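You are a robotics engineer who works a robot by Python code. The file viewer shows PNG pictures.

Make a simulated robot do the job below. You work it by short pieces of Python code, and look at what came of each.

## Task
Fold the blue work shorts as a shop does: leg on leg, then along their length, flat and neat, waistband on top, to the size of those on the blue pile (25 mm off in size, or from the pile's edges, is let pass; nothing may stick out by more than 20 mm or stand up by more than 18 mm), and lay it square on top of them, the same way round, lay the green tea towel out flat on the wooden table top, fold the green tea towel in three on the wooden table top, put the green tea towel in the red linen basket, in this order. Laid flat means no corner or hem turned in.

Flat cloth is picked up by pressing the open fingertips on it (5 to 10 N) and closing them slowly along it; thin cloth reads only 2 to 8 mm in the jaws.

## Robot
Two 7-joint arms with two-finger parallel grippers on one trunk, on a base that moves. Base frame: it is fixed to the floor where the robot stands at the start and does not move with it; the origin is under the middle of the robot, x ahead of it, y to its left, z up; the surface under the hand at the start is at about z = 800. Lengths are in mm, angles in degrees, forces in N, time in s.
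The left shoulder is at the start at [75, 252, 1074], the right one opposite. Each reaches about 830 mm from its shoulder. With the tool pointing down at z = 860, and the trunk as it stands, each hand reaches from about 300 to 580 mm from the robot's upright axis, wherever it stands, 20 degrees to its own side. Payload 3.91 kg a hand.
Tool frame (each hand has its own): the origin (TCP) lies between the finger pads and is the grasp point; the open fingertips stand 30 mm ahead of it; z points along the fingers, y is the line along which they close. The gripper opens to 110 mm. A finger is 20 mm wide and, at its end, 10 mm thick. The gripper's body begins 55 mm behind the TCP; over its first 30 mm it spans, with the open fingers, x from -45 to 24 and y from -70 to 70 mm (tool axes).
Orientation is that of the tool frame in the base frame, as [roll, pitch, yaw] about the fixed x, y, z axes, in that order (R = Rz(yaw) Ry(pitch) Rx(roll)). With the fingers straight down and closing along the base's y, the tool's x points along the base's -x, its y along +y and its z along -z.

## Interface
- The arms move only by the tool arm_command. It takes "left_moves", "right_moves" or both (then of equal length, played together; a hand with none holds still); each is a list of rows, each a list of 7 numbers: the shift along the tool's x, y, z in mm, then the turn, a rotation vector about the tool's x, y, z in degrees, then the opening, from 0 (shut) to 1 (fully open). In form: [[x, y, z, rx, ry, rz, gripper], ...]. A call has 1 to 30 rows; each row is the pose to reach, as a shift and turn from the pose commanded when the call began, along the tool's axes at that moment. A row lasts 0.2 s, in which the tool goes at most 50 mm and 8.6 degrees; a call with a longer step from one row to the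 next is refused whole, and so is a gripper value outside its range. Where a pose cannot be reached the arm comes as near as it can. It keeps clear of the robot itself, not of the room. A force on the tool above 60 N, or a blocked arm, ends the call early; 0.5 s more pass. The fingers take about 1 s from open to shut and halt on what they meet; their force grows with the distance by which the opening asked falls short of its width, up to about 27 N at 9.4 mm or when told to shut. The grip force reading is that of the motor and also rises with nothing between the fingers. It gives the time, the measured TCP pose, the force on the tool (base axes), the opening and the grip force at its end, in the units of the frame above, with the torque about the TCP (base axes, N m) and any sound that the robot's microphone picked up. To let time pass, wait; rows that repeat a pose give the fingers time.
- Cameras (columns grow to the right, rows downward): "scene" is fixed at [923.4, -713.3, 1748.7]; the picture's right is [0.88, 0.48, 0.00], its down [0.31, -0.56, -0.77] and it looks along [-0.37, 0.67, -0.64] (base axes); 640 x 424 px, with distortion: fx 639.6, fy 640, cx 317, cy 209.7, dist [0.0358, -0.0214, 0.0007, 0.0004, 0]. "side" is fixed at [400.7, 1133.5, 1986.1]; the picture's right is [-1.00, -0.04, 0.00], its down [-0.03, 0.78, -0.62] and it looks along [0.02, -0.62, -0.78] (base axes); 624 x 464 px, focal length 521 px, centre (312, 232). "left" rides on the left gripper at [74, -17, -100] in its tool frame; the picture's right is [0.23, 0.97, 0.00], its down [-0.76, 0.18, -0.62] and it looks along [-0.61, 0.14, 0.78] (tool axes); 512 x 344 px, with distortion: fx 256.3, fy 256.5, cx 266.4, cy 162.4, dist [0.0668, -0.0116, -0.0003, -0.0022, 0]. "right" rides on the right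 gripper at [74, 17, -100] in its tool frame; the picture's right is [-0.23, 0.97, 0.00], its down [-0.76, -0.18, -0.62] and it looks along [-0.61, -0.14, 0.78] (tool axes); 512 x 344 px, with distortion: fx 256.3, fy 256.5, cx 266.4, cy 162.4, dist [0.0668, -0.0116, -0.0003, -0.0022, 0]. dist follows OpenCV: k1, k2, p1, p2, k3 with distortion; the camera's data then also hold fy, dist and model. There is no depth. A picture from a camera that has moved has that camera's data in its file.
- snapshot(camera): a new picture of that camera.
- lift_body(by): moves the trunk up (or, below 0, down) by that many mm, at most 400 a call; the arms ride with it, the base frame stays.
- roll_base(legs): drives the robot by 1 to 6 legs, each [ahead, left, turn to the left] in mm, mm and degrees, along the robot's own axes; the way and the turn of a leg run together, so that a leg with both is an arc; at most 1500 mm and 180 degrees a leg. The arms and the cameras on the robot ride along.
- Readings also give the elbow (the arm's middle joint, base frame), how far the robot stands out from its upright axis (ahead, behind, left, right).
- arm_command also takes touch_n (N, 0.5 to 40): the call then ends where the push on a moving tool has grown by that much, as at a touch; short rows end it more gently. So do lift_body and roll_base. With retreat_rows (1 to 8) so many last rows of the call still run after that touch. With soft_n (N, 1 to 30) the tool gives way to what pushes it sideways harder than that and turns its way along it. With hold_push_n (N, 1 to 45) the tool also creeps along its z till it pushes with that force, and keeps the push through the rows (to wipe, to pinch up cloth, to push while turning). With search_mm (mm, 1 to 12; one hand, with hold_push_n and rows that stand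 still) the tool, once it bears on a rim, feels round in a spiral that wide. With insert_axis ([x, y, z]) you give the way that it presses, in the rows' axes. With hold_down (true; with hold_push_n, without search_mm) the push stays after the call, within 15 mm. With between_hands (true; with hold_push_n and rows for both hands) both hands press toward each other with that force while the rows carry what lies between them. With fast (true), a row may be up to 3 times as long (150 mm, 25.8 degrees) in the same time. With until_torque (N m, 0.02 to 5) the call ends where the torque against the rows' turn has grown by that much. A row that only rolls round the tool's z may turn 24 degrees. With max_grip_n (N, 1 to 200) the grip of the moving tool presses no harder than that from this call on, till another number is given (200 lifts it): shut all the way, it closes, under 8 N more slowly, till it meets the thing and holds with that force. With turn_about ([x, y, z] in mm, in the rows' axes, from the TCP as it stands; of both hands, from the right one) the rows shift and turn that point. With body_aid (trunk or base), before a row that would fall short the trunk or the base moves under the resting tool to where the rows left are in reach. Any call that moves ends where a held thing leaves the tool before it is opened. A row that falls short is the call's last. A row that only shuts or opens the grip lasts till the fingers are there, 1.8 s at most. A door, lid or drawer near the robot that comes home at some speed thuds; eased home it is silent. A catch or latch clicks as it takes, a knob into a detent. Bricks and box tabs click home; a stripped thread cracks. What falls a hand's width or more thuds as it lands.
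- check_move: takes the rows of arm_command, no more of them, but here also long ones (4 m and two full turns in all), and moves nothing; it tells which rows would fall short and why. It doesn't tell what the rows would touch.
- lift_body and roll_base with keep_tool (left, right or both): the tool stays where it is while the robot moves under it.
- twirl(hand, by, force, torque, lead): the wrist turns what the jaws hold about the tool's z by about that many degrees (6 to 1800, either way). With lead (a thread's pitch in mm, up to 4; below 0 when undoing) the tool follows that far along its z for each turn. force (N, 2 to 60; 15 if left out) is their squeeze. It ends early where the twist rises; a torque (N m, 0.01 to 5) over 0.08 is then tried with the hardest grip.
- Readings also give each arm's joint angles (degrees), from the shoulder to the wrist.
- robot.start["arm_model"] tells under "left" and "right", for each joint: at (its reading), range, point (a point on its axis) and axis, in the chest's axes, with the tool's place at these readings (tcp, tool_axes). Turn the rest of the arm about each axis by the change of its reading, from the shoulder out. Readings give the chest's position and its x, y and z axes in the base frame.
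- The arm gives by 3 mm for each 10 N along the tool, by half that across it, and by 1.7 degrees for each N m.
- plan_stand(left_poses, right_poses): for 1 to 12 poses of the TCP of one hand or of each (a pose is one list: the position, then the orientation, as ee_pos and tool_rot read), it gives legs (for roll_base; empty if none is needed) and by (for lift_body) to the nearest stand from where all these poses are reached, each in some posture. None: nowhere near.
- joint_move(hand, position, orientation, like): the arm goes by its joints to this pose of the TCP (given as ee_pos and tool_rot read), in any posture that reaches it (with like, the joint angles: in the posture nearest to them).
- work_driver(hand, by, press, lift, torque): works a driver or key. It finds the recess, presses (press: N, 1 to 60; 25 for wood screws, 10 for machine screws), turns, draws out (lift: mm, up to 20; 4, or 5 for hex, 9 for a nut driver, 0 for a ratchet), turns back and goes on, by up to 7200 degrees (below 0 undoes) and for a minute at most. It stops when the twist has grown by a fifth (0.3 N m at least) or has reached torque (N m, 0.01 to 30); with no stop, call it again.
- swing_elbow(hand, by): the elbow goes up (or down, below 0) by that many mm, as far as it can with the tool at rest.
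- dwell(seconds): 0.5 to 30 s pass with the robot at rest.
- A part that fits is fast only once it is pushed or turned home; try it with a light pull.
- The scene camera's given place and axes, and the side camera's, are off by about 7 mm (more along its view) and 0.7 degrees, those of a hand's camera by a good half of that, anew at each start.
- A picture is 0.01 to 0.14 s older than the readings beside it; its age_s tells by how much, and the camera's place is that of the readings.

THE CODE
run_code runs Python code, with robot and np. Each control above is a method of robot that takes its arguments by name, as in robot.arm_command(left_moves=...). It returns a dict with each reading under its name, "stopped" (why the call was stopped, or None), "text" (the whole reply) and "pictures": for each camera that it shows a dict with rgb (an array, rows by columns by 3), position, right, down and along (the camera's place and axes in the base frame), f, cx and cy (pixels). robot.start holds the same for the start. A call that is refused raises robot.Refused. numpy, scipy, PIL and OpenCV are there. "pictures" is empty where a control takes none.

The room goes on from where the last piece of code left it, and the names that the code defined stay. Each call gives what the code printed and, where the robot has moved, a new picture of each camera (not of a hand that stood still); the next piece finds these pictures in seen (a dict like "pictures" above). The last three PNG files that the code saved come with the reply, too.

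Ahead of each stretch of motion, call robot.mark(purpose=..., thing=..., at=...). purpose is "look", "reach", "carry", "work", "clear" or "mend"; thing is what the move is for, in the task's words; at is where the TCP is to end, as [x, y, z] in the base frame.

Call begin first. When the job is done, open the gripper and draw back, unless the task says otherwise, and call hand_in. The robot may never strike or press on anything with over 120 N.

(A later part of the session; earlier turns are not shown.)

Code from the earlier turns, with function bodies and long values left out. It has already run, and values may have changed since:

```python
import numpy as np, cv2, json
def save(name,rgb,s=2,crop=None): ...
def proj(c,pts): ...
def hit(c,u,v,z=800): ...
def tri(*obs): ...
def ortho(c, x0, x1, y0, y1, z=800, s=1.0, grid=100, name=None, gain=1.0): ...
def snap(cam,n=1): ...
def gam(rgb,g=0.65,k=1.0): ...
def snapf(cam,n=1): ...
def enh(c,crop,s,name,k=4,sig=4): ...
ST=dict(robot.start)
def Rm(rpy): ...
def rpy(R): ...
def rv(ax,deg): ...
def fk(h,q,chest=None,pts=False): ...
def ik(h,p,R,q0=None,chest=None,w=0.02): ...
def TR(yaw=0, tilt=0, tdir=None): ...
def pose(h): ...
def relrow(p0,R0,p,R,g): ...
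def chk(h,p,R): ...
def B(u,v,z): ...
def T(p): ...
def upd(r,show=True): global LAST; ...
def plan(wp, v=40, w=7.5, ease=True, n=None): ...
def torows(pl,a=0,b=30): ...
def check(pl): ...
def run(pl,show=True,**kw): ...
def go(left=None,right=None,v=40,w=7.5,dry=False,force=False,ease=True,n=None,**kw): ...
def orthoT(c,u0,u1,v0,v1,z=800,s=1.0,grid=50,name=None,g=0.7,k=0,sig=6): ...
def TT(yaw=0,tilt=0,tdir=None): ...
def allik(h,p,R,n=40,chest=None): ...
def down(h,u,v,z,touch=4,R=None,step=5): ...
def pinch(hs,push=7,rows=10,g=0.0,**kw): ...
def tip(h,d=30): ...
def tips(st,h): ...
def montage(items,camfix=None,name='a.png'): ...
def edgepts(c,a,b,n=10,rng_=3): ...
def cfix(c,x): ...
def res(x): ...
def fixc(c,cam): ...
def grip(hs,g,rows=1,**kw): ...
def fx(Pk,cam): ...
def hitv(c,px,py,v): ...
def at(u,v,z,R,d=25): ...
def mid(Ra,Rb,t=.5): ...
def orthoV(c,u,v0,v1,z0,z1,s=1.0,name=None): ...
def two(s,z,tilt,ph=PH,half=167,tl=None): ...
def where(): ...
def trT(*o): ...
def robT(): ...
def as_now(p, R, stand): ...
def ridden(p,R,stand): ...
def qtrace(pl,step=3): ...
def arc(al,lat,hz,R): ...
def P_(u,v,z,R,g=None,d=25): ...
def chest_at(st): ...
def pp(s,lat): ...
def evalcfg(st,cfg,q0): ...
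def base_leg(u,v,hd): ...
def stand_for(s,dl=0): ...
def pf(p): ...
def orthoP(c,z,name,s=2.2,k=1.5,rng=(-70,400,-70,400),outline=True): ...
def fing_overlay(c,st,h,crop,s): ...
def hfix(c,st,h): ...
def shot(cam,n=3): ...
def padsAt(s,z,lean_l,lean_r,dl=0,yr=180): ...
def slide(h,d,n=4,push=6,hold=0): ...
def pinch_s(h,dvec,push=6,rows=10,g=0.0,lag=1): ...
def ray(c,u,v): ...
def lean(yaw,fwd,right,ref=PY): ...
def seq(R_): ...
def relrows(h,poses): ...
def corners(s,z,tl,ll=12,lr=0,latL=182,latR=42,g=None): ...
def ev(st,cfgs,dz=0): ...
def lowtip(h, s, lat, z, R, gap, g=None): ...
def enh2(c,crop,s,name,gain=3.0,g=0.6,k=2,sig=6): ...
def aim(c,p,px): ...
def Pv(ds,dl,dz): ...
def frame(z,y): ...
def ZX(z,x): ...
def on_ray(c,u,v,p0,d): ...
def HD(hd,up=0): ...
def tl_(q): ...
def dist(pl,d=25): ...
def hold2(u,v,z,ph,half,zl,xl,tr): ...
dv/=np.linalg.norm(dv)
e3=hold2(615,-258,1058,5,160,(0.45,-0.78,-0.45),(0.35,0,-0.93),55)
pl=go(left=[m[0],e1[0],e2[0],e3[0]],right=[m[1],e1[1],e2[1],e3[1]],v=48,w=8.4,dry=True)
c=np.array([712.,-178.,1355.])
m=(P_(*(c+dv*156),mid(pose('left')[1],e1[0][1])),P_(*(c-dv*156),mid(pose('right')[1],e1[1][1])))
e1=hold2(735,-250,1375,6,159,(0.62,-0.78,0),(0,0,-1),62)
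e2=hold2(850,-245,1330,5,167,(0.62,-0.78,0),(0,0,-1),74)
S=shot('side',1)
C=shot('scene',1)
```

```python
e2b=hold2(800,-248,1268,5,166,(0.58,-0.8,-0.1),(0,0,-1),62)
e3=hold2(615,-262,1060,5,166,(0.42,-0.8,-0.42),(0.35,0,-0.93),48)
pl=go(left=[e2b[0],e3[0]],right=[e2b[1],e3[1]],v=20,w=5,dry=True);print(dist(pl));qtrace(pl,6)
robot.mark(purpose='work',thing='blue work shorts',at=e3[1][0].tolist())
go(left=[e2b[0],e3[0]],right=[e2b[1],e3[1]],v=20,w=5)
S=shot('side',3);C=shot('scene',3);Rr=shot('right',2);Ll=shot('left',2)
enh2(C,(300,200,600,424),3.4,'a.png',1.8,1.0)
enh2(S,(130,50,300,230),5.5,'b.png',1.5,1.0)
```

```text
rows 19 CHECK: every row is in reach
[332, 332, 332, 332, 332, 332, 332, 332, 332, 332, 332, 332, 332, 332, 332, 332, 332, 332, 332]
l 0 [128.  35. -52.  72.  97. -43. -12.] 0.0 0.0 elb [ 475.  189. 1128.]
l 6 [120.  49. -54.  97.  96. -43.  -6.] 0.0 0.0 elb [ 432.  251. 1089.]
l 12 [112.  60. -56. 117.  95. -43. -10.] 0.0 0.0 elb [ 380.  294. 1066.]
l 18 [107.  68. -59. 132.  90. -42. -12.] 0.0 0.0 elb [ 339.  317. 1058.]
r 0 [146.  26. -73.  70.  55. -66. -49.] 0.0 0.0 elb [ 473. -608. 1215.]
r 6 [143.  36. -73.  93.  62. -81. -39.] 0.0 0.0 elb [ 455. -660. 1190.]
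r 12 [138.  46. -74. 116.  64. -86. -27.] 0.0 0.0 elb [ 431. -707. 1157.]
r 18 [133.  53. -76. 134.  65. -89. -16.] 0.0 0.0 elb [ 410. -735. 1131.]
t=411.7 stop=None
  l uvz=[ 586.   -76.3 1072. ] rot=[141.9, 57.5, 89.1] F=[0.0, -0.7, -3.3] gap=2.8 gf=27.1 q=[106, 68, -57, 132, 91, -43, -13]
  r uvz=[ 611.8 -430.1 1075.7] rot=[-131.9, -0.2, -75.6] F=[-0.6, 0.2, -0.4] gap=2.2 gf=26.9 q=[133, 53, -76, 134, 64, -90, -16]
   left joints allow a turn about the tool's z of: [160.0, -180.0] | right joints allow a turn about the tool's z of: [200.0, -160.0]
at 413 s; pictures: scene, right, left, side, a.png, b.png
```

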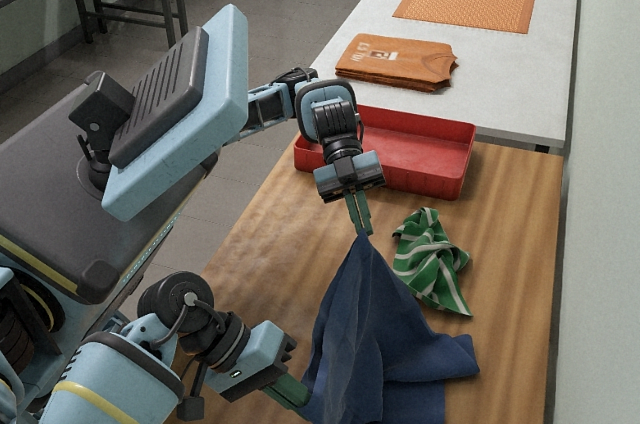

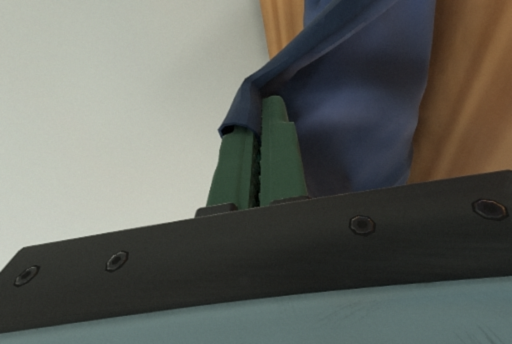

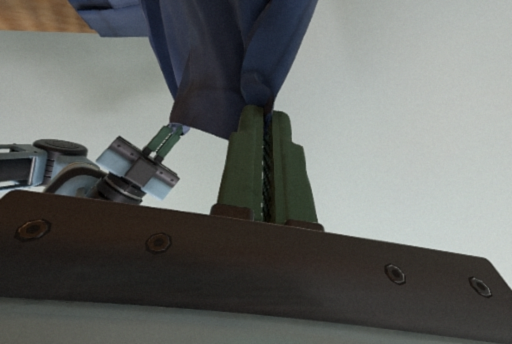

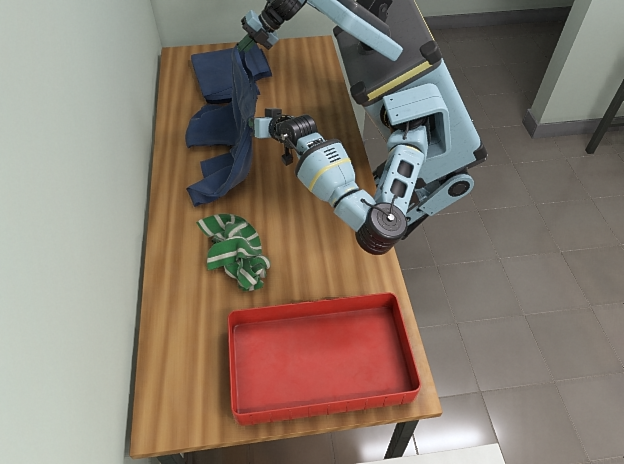

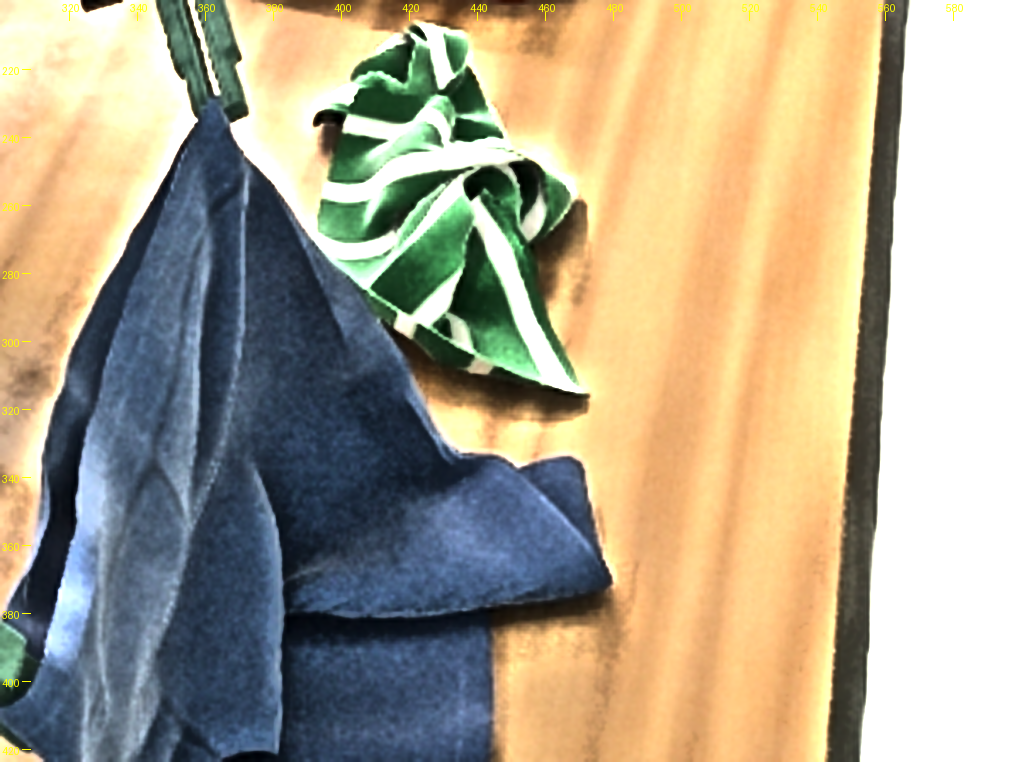

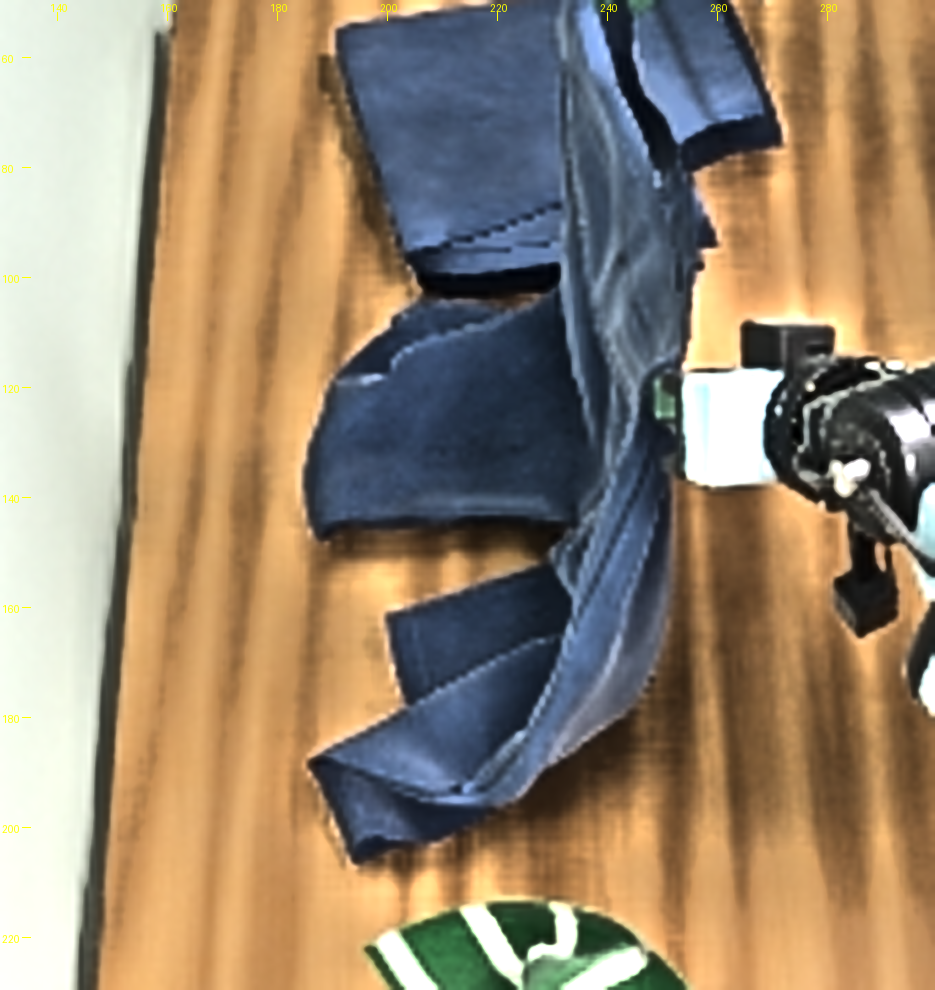

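```python
robot.mark(purpose='work',thing='blue work shorts',at=B(377,-445,1076).tolist())
upd(robot.roll_base(legs=[base_leg(-112,-252,0)]));where()
print(T(tip('left',25)),T(tip('right',25)))
S=shot('side',3);C=shot('scene',3);Rr=shot('right',2);Ll=shot('left',2)
enh2(C,(130,200,430,424),3.4,'a.png',1.8,1.0)
enh2(S,(220,50,390,230),5.5,'b.png',1.5,1.0)
```

```text
t=414.7 stop=None
  l uvz=[ 351.5  -91.2 1072.2] rot=[141.8, 57.5, 89.4] F=[-0.1, -0.5, -3.3] gap=2.8 gf=27.1 q=[106, 68, -57, 132, 91, -43, -13]
  r uvz=[ 379.3 -444.  1076.7] rot=[-131.8, -0.3, -75.2] F=[-0.9, 0.6, -0.3] gap=2.2 gf=27.1 q=[133, 53, -76, 134, 64, -90, -16]
robot uv [-116. -251.] hd 0.3 chest [ -58. -252. 1088.] elbows [ 101.  301. 1056.] [ 180. -750. 1130.] [-342.0, 173.0]
[ 363.70327478 -110.28747946 1061.64398498] [ 397.89153905 -442.38875998 1060.03691666]
at 416 s; pictures: scene, right, left, side, a.png, b.png
```

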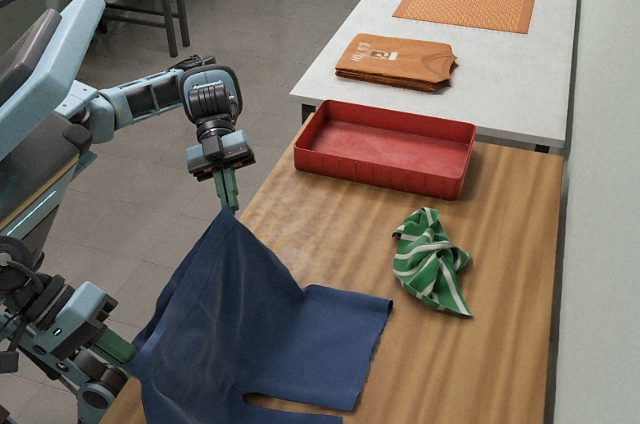

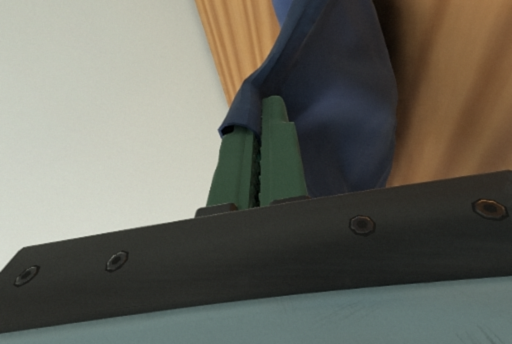

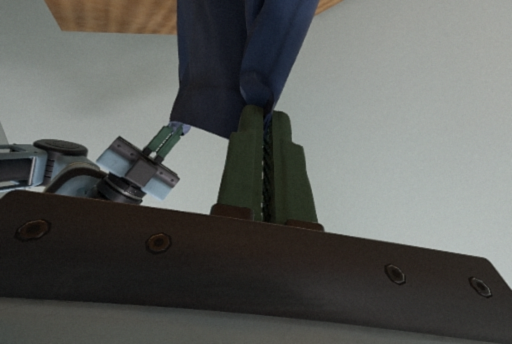

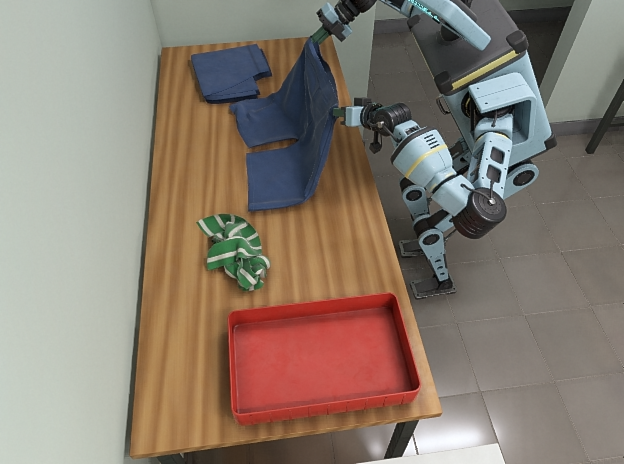

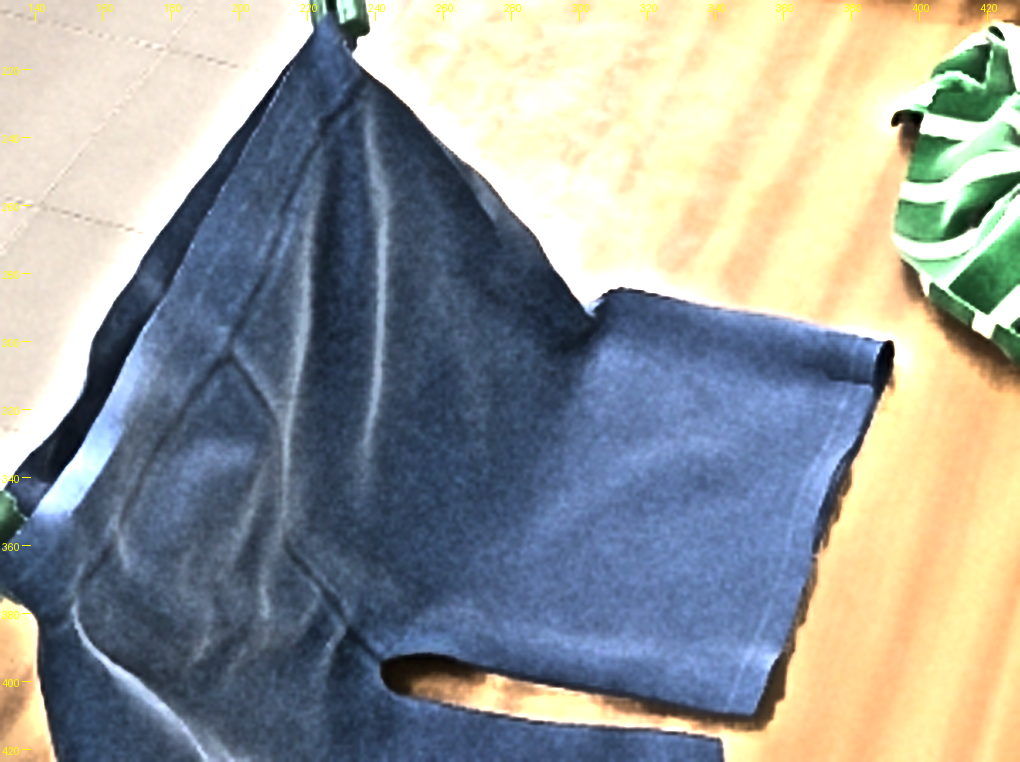

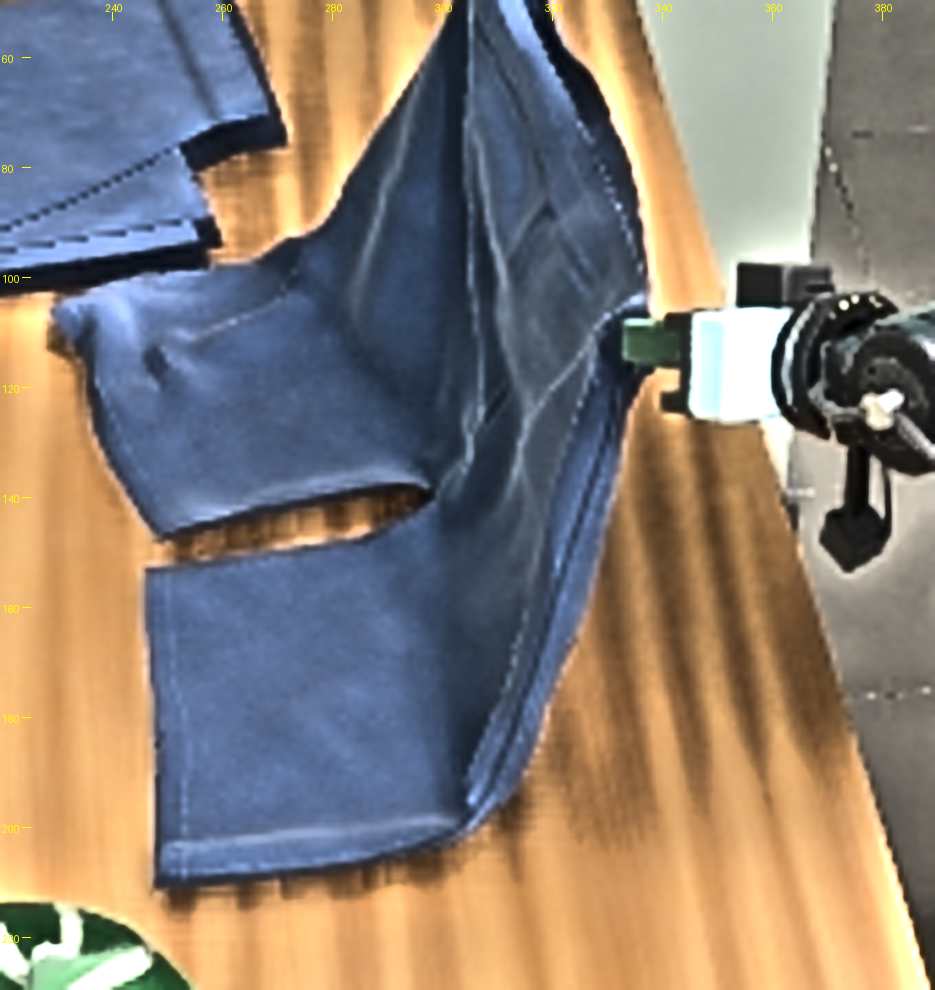

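```python
e4=hold2(290,-268,960,6,168,(0.25,-0.72,-0.65),(0.75,0.2,-0.6),30)
e5=hold2(205,-264,855,6,169,(0.05,-0.55,-0.83),(0.9,0.35,-0.1),10)
e6=hold2(172,-264,822,6,169,(-0.03,-0.5,-0.86),(0.9,0.4,-0.1),0)
pl=go(left=[e4[0],e5[0],e6[0]],right=[e4[1],e5[1],e6[1]],v=20,w=5,dry=True);print(dist(pl));qtrace(pl,6)
```

```text
rows 20 CHECK: left hand would fall short: row 11, 12, 13, 14, 15, 16, 17, 18, 19, 20 (row 11: joint 4 at its end (1 is at the shoulder); short by 19.0 mm and 5.0 degrees; the last pose is in reach with the trunk moved by 100.0 mm; with body_aid the robot looks for a place from which the rows are in reach)
right hand would fall short: row 12, 13, 14, 15, 16, 17, 18, 19, 20 (row 12: joint 4 at its end (1 is at the shoulder); short by 21.0 mm and 3.0 degrees; the last pose is in reach with the trunk moved by 50.0 mm; with body_aid the robot looks for a place from which the rows are in reach)
[334, 334, 334, 334, 335, 335, 335, 335, 336, 336, 336, 336, 337, 337, 337, 338, 338, 338, 338, 338]
l 0 [106.  69. -57. 133.  91. -43. -15.] 0.0 0.0 elb [ 100.  302. 1056.]
l 6 [103.  73. -59. 139.  95. -47. -45.] 0.0 0.0 elb [  75.  312. 1054.]
l 12 [107.  74. -75. 141.  99. -52. -77.] 18.8 5.1 elb [  71.  314. 1056.]
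l 18 [103.  70. -90. 141.  93. -57. -88.] 35.0 9.5 elb [  93.  303. 1034.]
l 19 [103.  69. -90. 141.  93. -57. -88.] 35.5 9.6 elb [  94.  302. 1031.]
r 0 [133.  53. -76. 134.  65. -90. -16.] 0.0 0.0 elb [ 180. -750. 1130.]
r 6 [130.  53. -77. 140.  72. -93. -11.] 0.0 0.0 elb [ 181. -751. 1119.]
r 12 [ 106.   47.  -63.  141.   77. -107.   -9.] 13.5 3.6 elb [ 203. -728. 1026.]
r 18 [  85.   44.  -61.  141.   78. -112.   -7.] 15.3 4.2 elb [ 180. -713.  937.]
r 19 [  84.   44.  -61.  141.   78. -112.   -7.] 14.6 4.0 elb [ 177. -713.  933.]
at 416 s; pictures: scene, side
```

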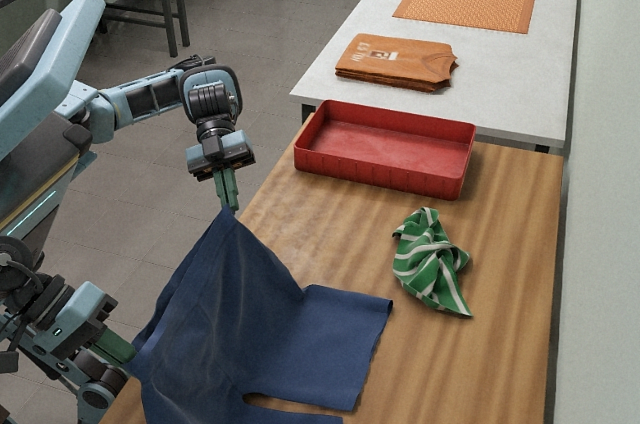

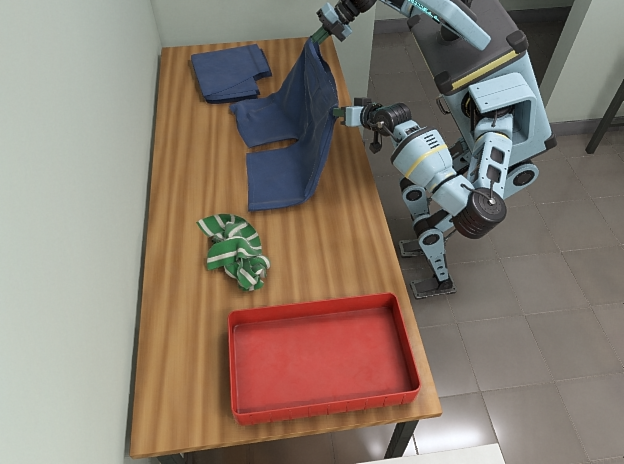

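```python
e4=hold2(290,-268,960,6,168,(0.08,-0.68,-0.72),(0.8,0.2,-0.55),20)
e5=hold2(210,-264,858,6,169,(-0.2,-0.45,-0.87),(0.9,0.35,-0.1),-4)
e6=hold2(180,-264,822,6,169,(-0.22,-0.38,-0.9),(0.9,0.4,-0.1),-8)
pl=go(left=[e4[0],e5[0],e6[0]],right=[e4[1],e5[1],e6[1]],v=20,w=5,dry=True);print(dist(pl));qtrace(pl,5)
```

```text
rows 22 CHECK: left hand would fall short: row 21, 22 (row 21: joint 4 at its end (1 is at the shoulder); short by 6.0 mm and 1.0 degrees; the last pose is in reach with the trunk moved by 50.0 mm; with body_aid the robot looks for a place from which the rows are in reach)
[334, 334, 334, 334, 334, 334, 334, 334, 335, 335, 335, 336, 336, 337, 337, 337, 337, 338, 338, 338, 338, 338]
l 0 [106.  68. -57. 132.  92. -43. -15.] 0.0 0.0 elb [ 101.  301. 1056.]
l 5 [104.  69. -57. 132. 104. -50. -46.] 0.0 0.0 elb [  97.  303. 1052.]
l 10 [102.  70. -58. 136. 105. -58. -68.] 0.0 0.0 elb [  92.  305. 1047.]
l 15 [ 99.  68. -65. 140. 102. -67. -80.] 0.0 0.0 elb [ 101.  299. 1031.]
l 20 [ 95.  63. -76. 141.  94. -73. -78.] 9.4 2.6 elb [ 120.  283. 1006.]
l 21 [ 96.  62. -78. 141.  94. -73. -78.] 10.5 2.9 elb [ 122.  282. 1006.]
r 0 [133.  53. -76. 133.  65. -90. -16.] 0.0 0.0 elb [ 180. -750. 1131.]
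r 5 [132.  52. -76. 133.  76. -93. -16.] 0.0 0.0 elb [ 185. -746. 1130.]
r 10 [129.  51. -78. 136.  83. -95. -12.] 0.0 0.0 elb [ 189. -744. 1116.]
r 15 [122.  50. -83. 137.  90. -94.  -9.] 0.0 0.0 elb [ 197. -739. 1086.]
r 20 [113.  50. -89. 139.  89. -91.  -6.] 0.0 0.0 elb [ 198. -736. 1043.]
r 21 [112.  50. -90. 139.  89. -91.  -6.] 0.0 0.0 elb [ 198. -736. 1040.]
at 416 s; pictures: scene, side
```

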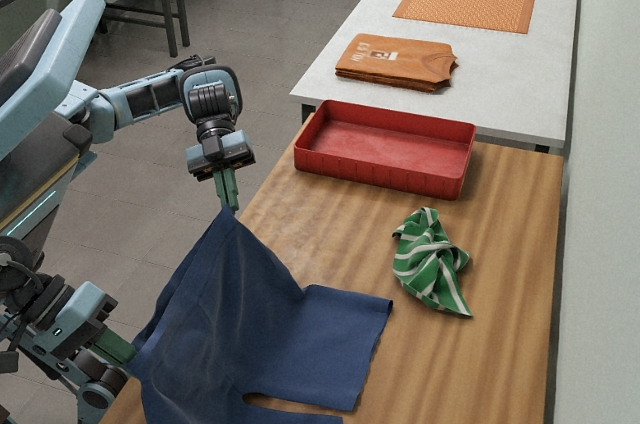

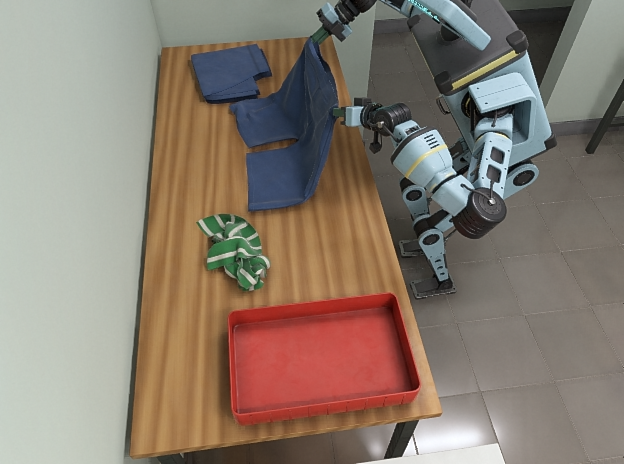

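```python
e4=hold2(290,-268,960,5,168,(0.05,-0.66,-0.74),(0.8,0.2,-0.55),20)
e5=hold2(212,-263,858,5,167,(-0.24,-0.42,-0.87),(0.9,0.35,-0.1),-4)
e6=hold2(184,-262,822,5,166,(-0.29,-0.32,-0.9),(0.9,0.4,-0.1),-8)
robot.mark(purpose='work',thing='blue work shorts',at=e6[1][0].tolist())
go(left=[e4[0],e5[0],e6[0]],right=[e4[1],e5[1],e6[1]],v=20,w=5)
S=shot('side',4);C=shot('scene',4);Rr=shot('right',2);Ll=shot('left',2)
orthoT(S,100,810,-700,150,z=810,s=1.3,grid=100,name='a.png',k=1)
orthoT(C,100,810,-500,150,z=810,s=1.3,grid=100,name='b.png',k=1)
```

```text
t=420.8 stop=None
  l uvz=[175.9 -88.1 845.5] rot=[168.4, 22.8, 35.1] F=[1.0, -1.4, -0.2] gap=2.8 gf=26.7 q=[94, 59, -74, 140, 94, -78, -75]
  r uvz=[ 202.  -427.1  846.7] rot=[172.0, -0.2, -75.4] F=[0.0, 0.2, 0.6] gap=2.2 gf=26.7 q=[112, 48, -90, 139, 89, -91, -4]
   left joints allow a turn about the tool's z of: [90.0, -240.0] | right joints allow a turn about the tool's z of: [170.0, -160.0]
at 421 s; pictures: scene, right, left, side, a.png, b.png
```

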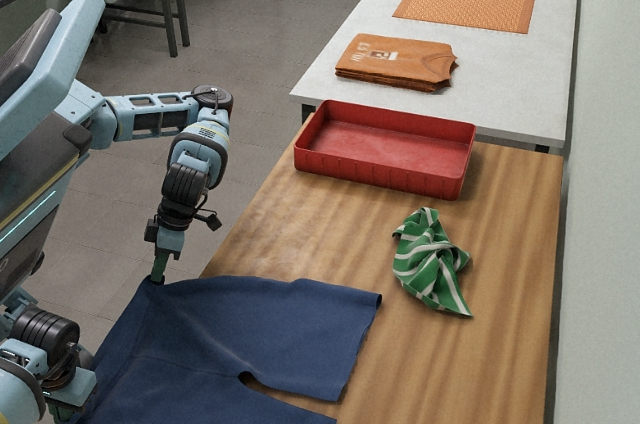

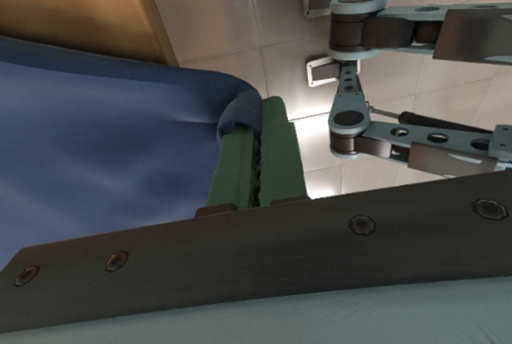

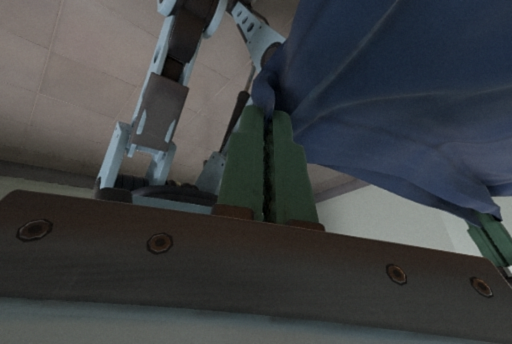

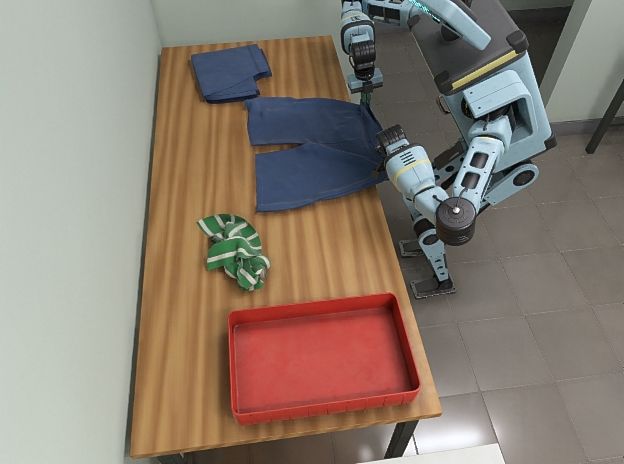

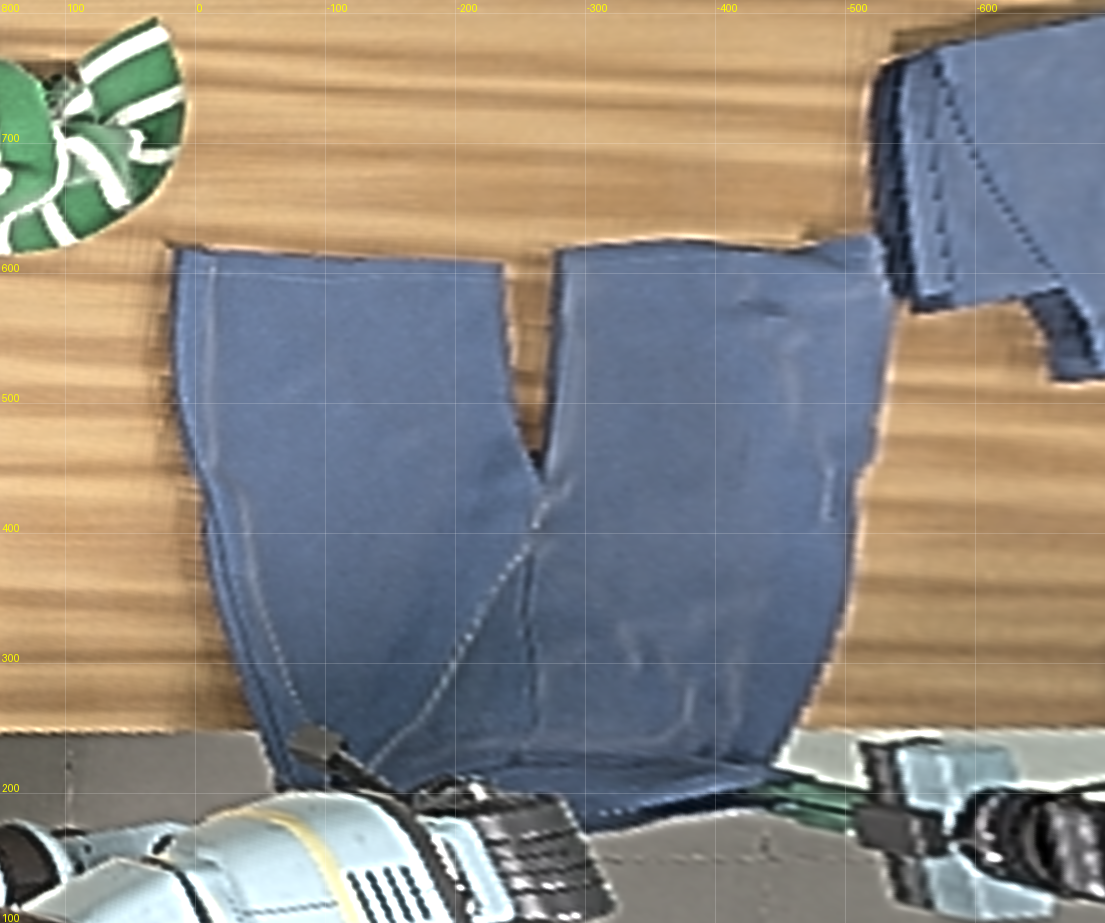

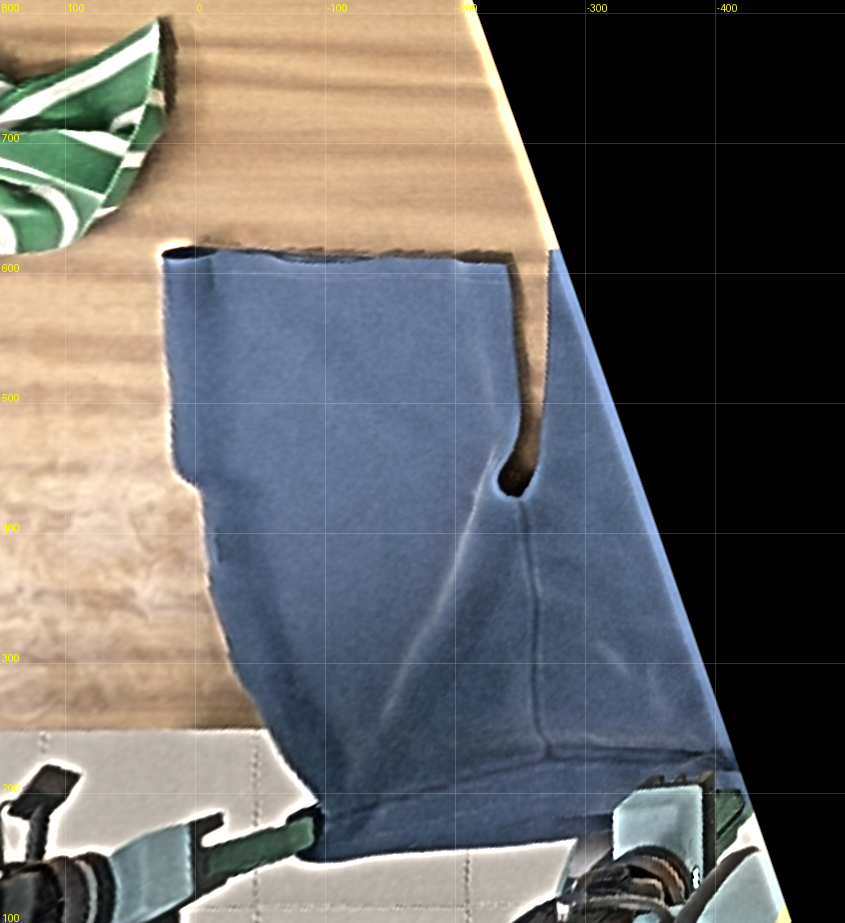

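```python
FLAT2={'side':S,'scene':C,'ST':dict(ST)}
LG=T(tip('left',25));RG=T(tip('right',25));print(LG,RG)
pl0,Rl0=pose('left')
Lw=[(pl0-Rl0[:,2]*50+B(0,8,10),Rl0,0.4),(B(290,-60,975),TT(-80,8,-60),0.45),(B(420,-110,990),TT(-15,20,-15),0.48)]
pl=go(left=Lw,dry=True);qtrace(pl,6)
robot.mark(purpose='clear',thing='blue work shorts',at=Lw[0][0].tolist())
grip('left',0.35)
robot.mark(purpose='reach',thing='blue work shorts',at=B(600,-490,880).tolist())
go(left=Lw,w=8.2)
S=shot('side',3);C=shot('scene',3)
orthoT(S,100,810,-700,150,z=810,s=1.3,grid=100,name='a.png',k=1)
orthoT(C,100,810,-500,150,z=810,s=1.3,grid=100,name='b.png',k=1)
```

```text
[169.45536777 -96.70356091 822.92414183] [ 198.55959044 -427.52800798  821.94344911]
rows 22 CHECK: every row is in reach
l 0 [ 96.  60. -73. 140.  97. -79. -76.] 0.0 0.0 elb [ 132.  275. 1003.]
l 6 [111.  62. -66. 137. 106. -87. -43.] 0.0 0.0 elb [ 137.  282. 1057.]
l 12 [120.  52. -71. 128.  97. -96.   1.] 0.0 0.0 elb [ 186.  245. 1082.]
l 18 [122.  43. -74. 116.  84. -93.  41.] 0.0 0.0 elb [ 221.  206. 1088.]
l 21 [122.  37. -75. 109.  79. -93.  55.] 0.0 0.0 elb [ 239.  181. 1089.]
t=421.7 stop=None
  l uvz=[176.2 -87.7 844.1] rot=[168.5, 23.3, 35.2] F=[0.1, -1.1, -0.2] gap=38.8 gf=0.0 q=[94, 59, -75, 140, 95, -78, -75]
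  r uvz=[ 202.2 -427.2  847. ] rot=[172.0, -0.2, -75.4] F=[0.2, 0.2, 0.5] gap=2.2 gf=26.6 q=[112, 48, -89, 139, 89, -91, -4]
   left joints allow a turn about the tool's z of: [90.0, -240.0]
t=426.4 stop=None
  l uvz=[ 419.8 -110.2  991.2] rot=[180.0, 20.0, 174.6] F=[0.9, 0.6, -0.8] gap=53.6 gf=0.1 q=[122, 37, -75, 109, 79, -93, 55]
  r uvz=[ 202.1 -427.1  847.1] rot=[172.0, -0.2, -75.4] F=[0.0, 0.3, 0.4] gap=2.2 gf=26.7 q=[112, 48, -90, 139, 89, -91, -4]
   left joints allow a turn about the tool's z of: [220.0, -120.0]
at 426 s; pictures: scene, left, side, a.png, b.png
```

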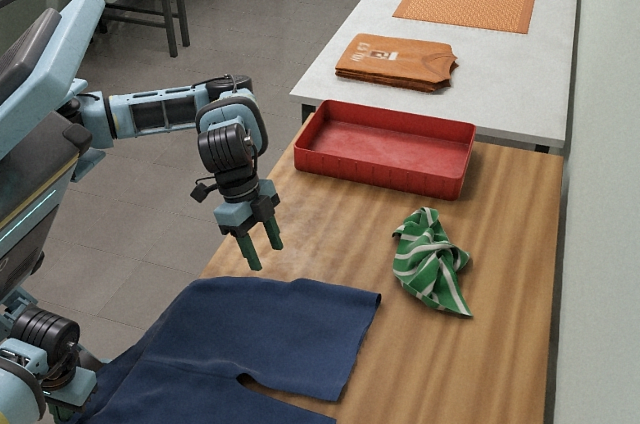

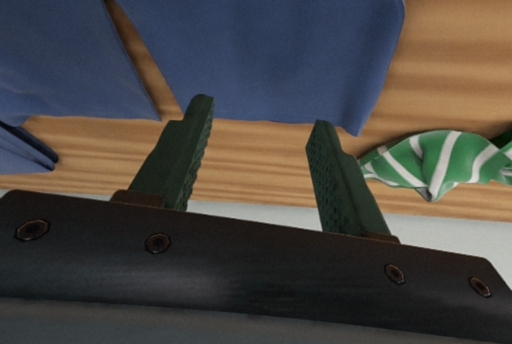

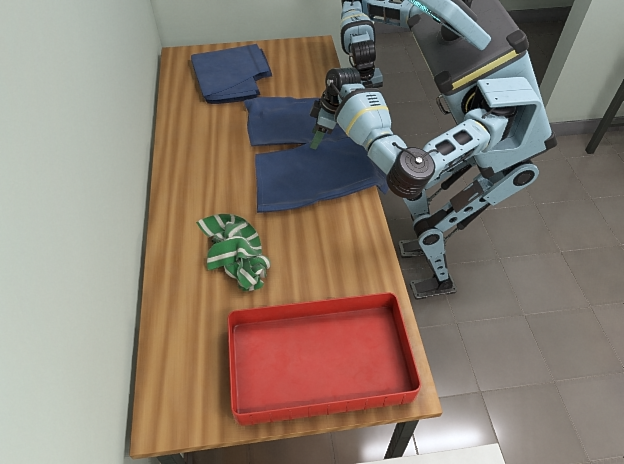

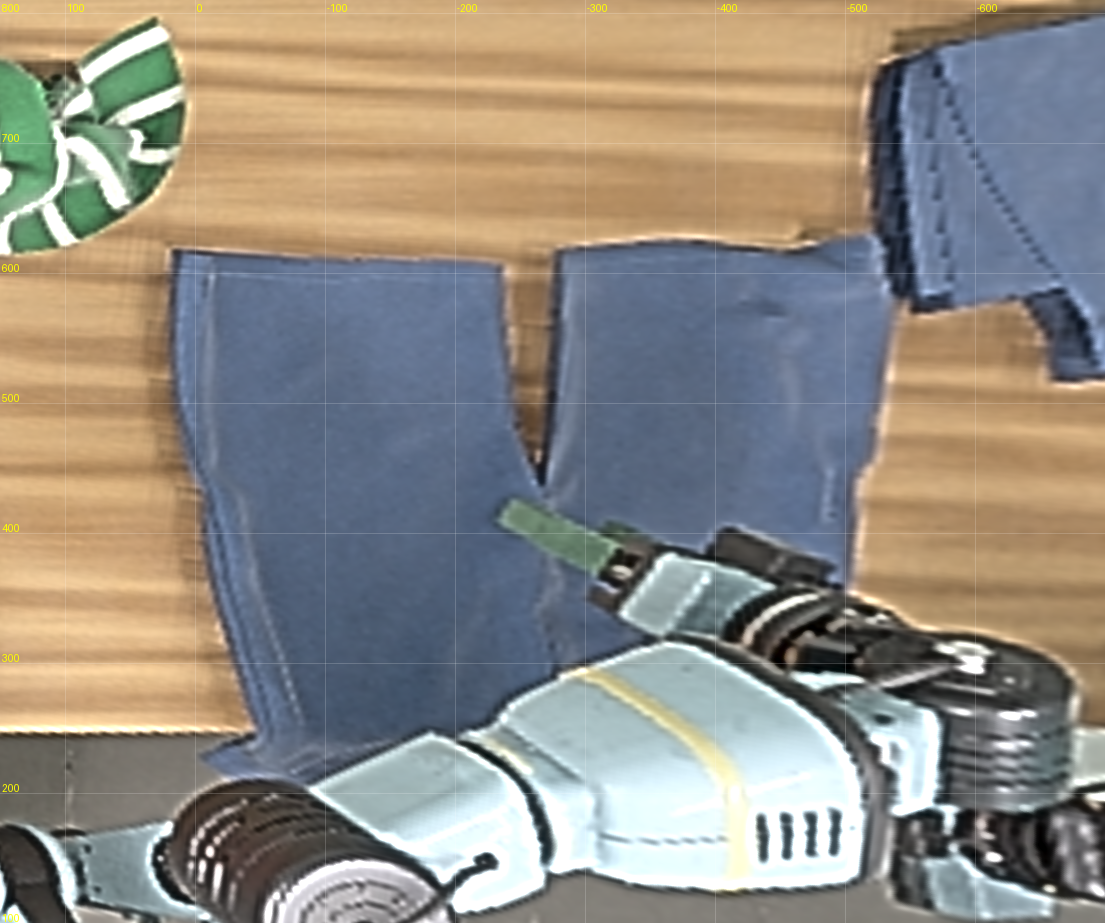

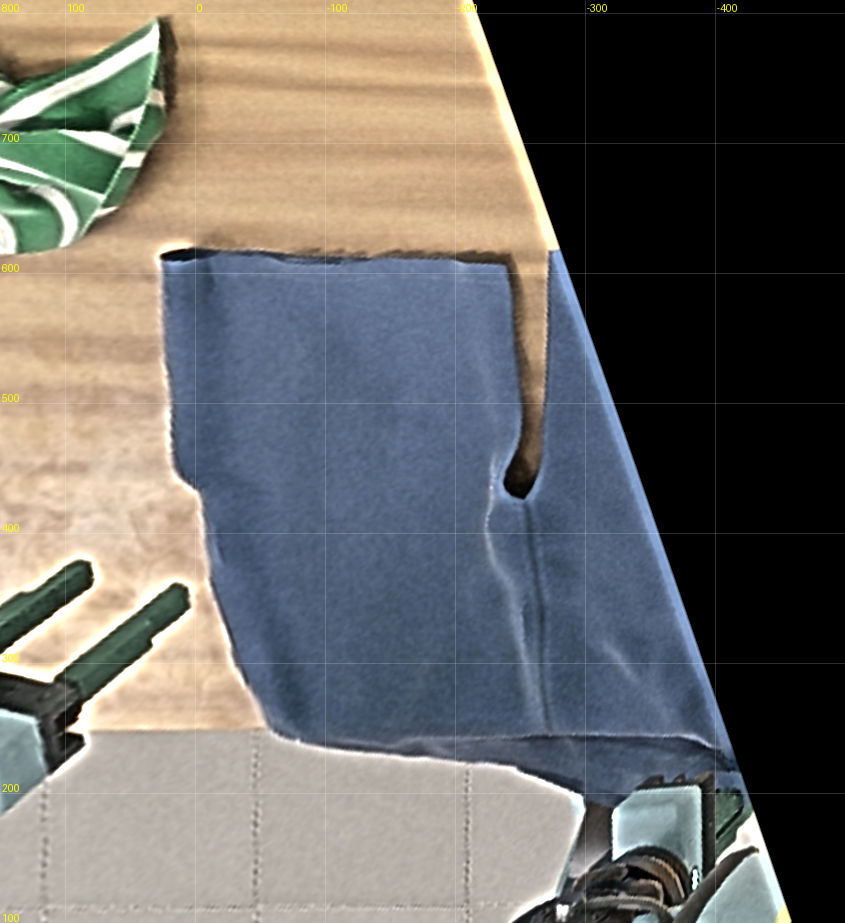

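```python
upd(robot.roll_base(legs=[base_leg(-112,-405,-8)],keep_tool='right'));where()
Rl=TT(4,24,-10)
go(left=[P_(596,-490,880,Rl,0.48,30)])
Ll=shot('left',5);S=shot('side',4)
orthoT(Ll,480,720,-640,-360,z=810,s=3.5,grid=20,name='a.png',k=2)
enh2(Ll,(100,0,420,220),3.3,'b.png',1.6,1.5)
print(T(tip('right',25)))
```

```text
t=430.0 stop=None
  l uvz=[ 438.7 -346.1  991.1] rot=[180.0, 20.0, 166.1] F=[0.5, 0.4, -0.3] gap=53.6 gf=0.1 q=[122, 37, -75, 109, 79, -93, 55]
  r uvz=[ 202.4 -429.5  846.8] rot=[172.2, -0.1, -75.5] F=[0.2, 0.7, 0.6] gap=2.2 gf=27.3 q=[112, 9, -90, 117, 89, -93, 5]
robot uv [-109. -408.] hd -8.0 chest [ -54. -417. 1088.] elbows [ 302.  -32. 1090.] [ 251. -735. 1023.] [-342.0, 173.0]
t=432.1 stop=None
  l uvz=[ 583.9 -487.1  907.7] rot=[-174.1, 23.2, -165.1] F=[0.7, 0.5, -0.5] gap=53.6 gf=0.1 q=[117, 3, -81, 55, 63, -80, 64]
  r uvz=[ 202.4 -429.4  846.9] rot=[172.2, -0.1, -75.4] F=[0.2, 0.5, 0.5] gap=2.2 gf=26.8 q=[112, 9, -90, 117, 89, -93, 5]
   left joints allow a turn about the tool's z of: [240.0, -110.0]
[ 199.05990994 -429.78093416  822.13134171]
at 432 s; pictures: scene, left, side, a.png, b.png
```

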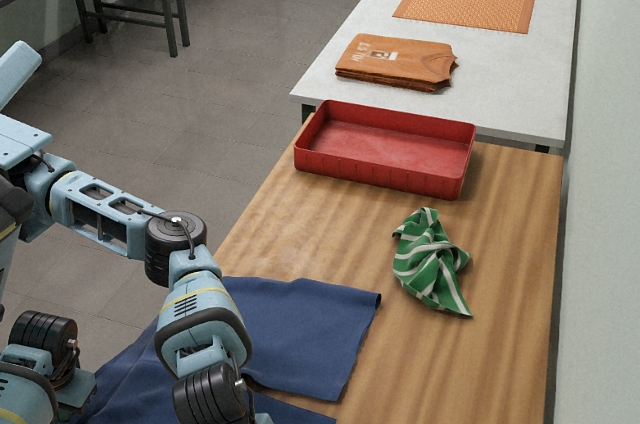

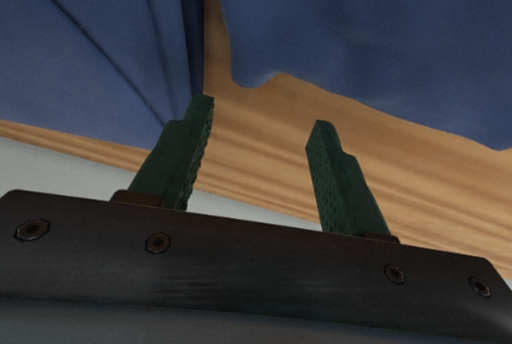

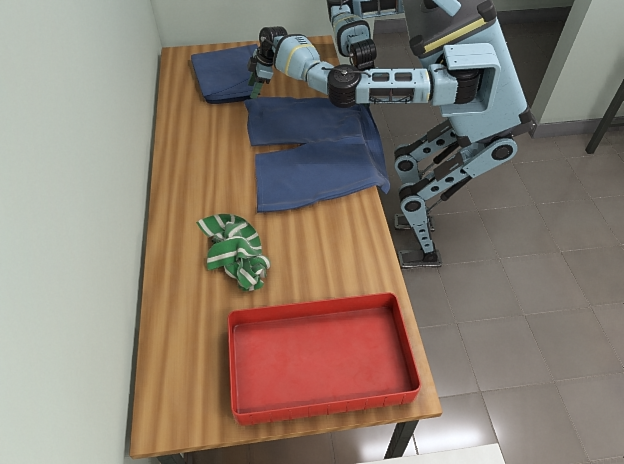

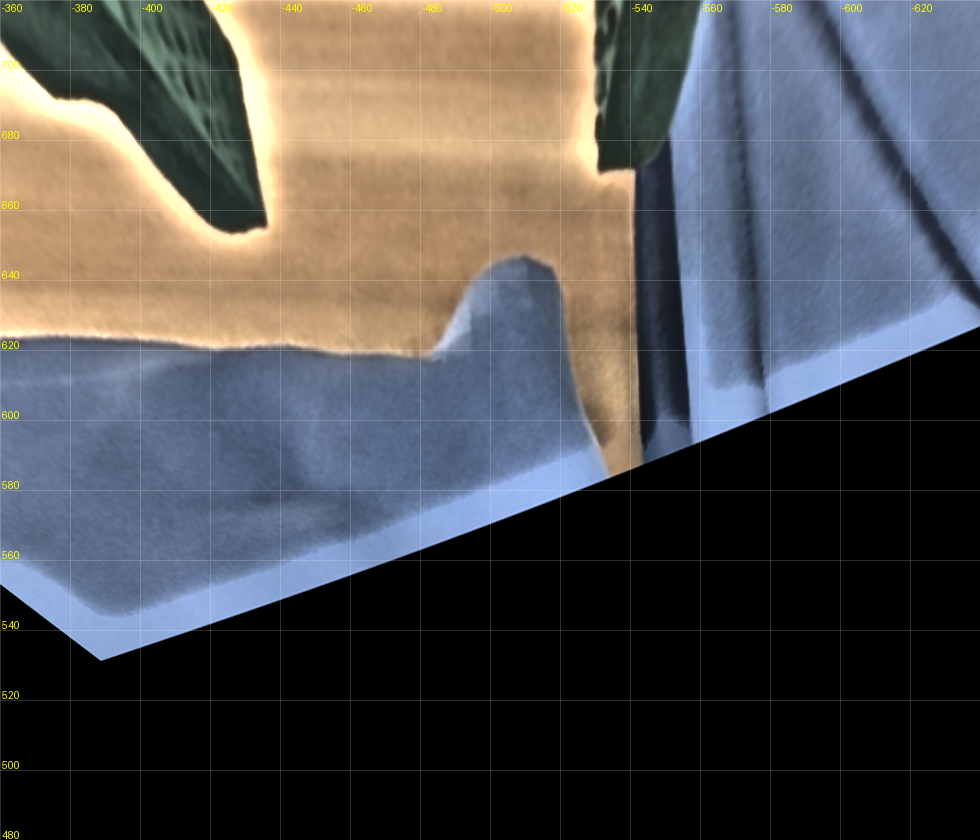

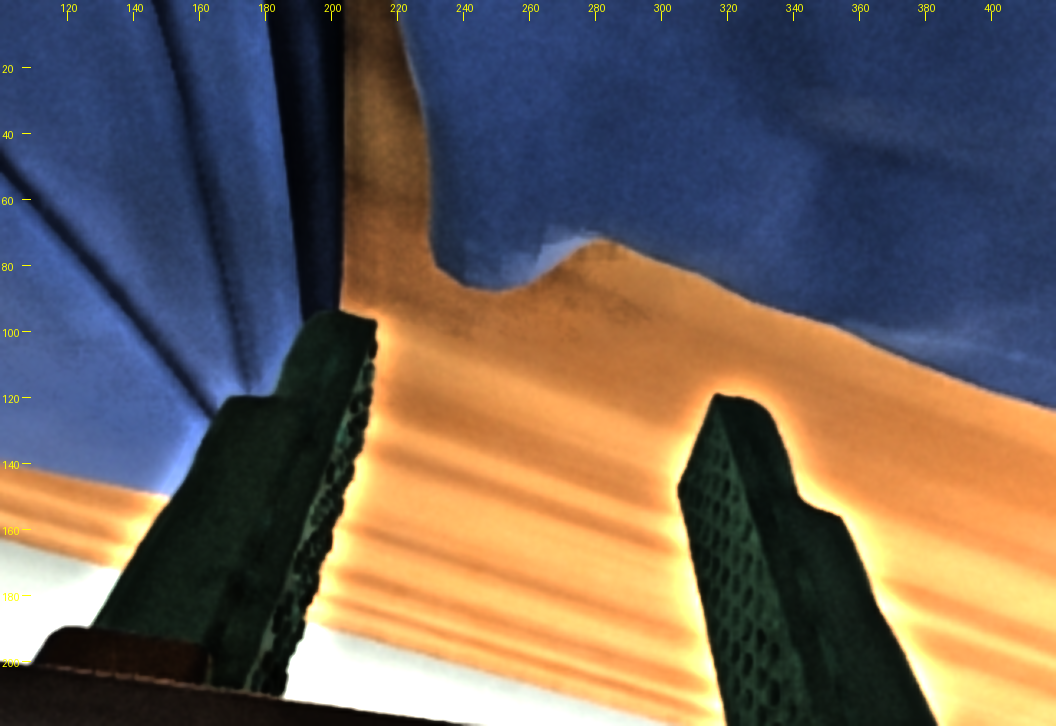

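```python
Rl=TT(6,25,-7)
robot.mark(purpose='reach',thing='blue work shorts',at=at(619,-503,806,Rl,30).tolist())
go(left=[P_(619,-503,842,Rl,0.44,30)],v=20)
Ll=shot('left',3);orthoT(Ll,560,700,-600,-420,z=812,s=5,grid=20,name='a.png',k=2)
pq,Rq=pose('left')
for sg in(-1,1):
    print([T(pq+Rq@np.array([x,sg*(24+y),30.])).round(0) for x in(-10,10) for y in(0,10)])
```

```text
t=433.4 stop=None
  l uvz=[ 606.5 -502.2  869.6] rot=[-173.7, 24.1, -163.0] F=[0.8, 0.5, -0.4] gap=47.4 gf=0.0 q=[114, -4, -81, 41, 60, -73, 61]
  r uvz=[ 202.4 -429.4  846.9] rot=[172.2, -0.1, -75.4] F=[0.2, 0.5, 0.4] gap=2.2 gf=26.9 q=[112, 9, -90, 117, 89, -93, 5]
   left joints allow a turn about the tool's z of: [230.0, -120.0]
[array([ 630., -527.,  849.]), array([ 631., -536.,  850.]), array([ 612., -529.,  841.]), array([ 613., -539.,  842.])]
[array([ 626., -479.,  844.]), array([ 625., -469.,  843.]), array([ 608., -481.,  836.]), array([ 607., -471.,  835.])]
at 434 s; pictures: scene, left, side, a.png
```

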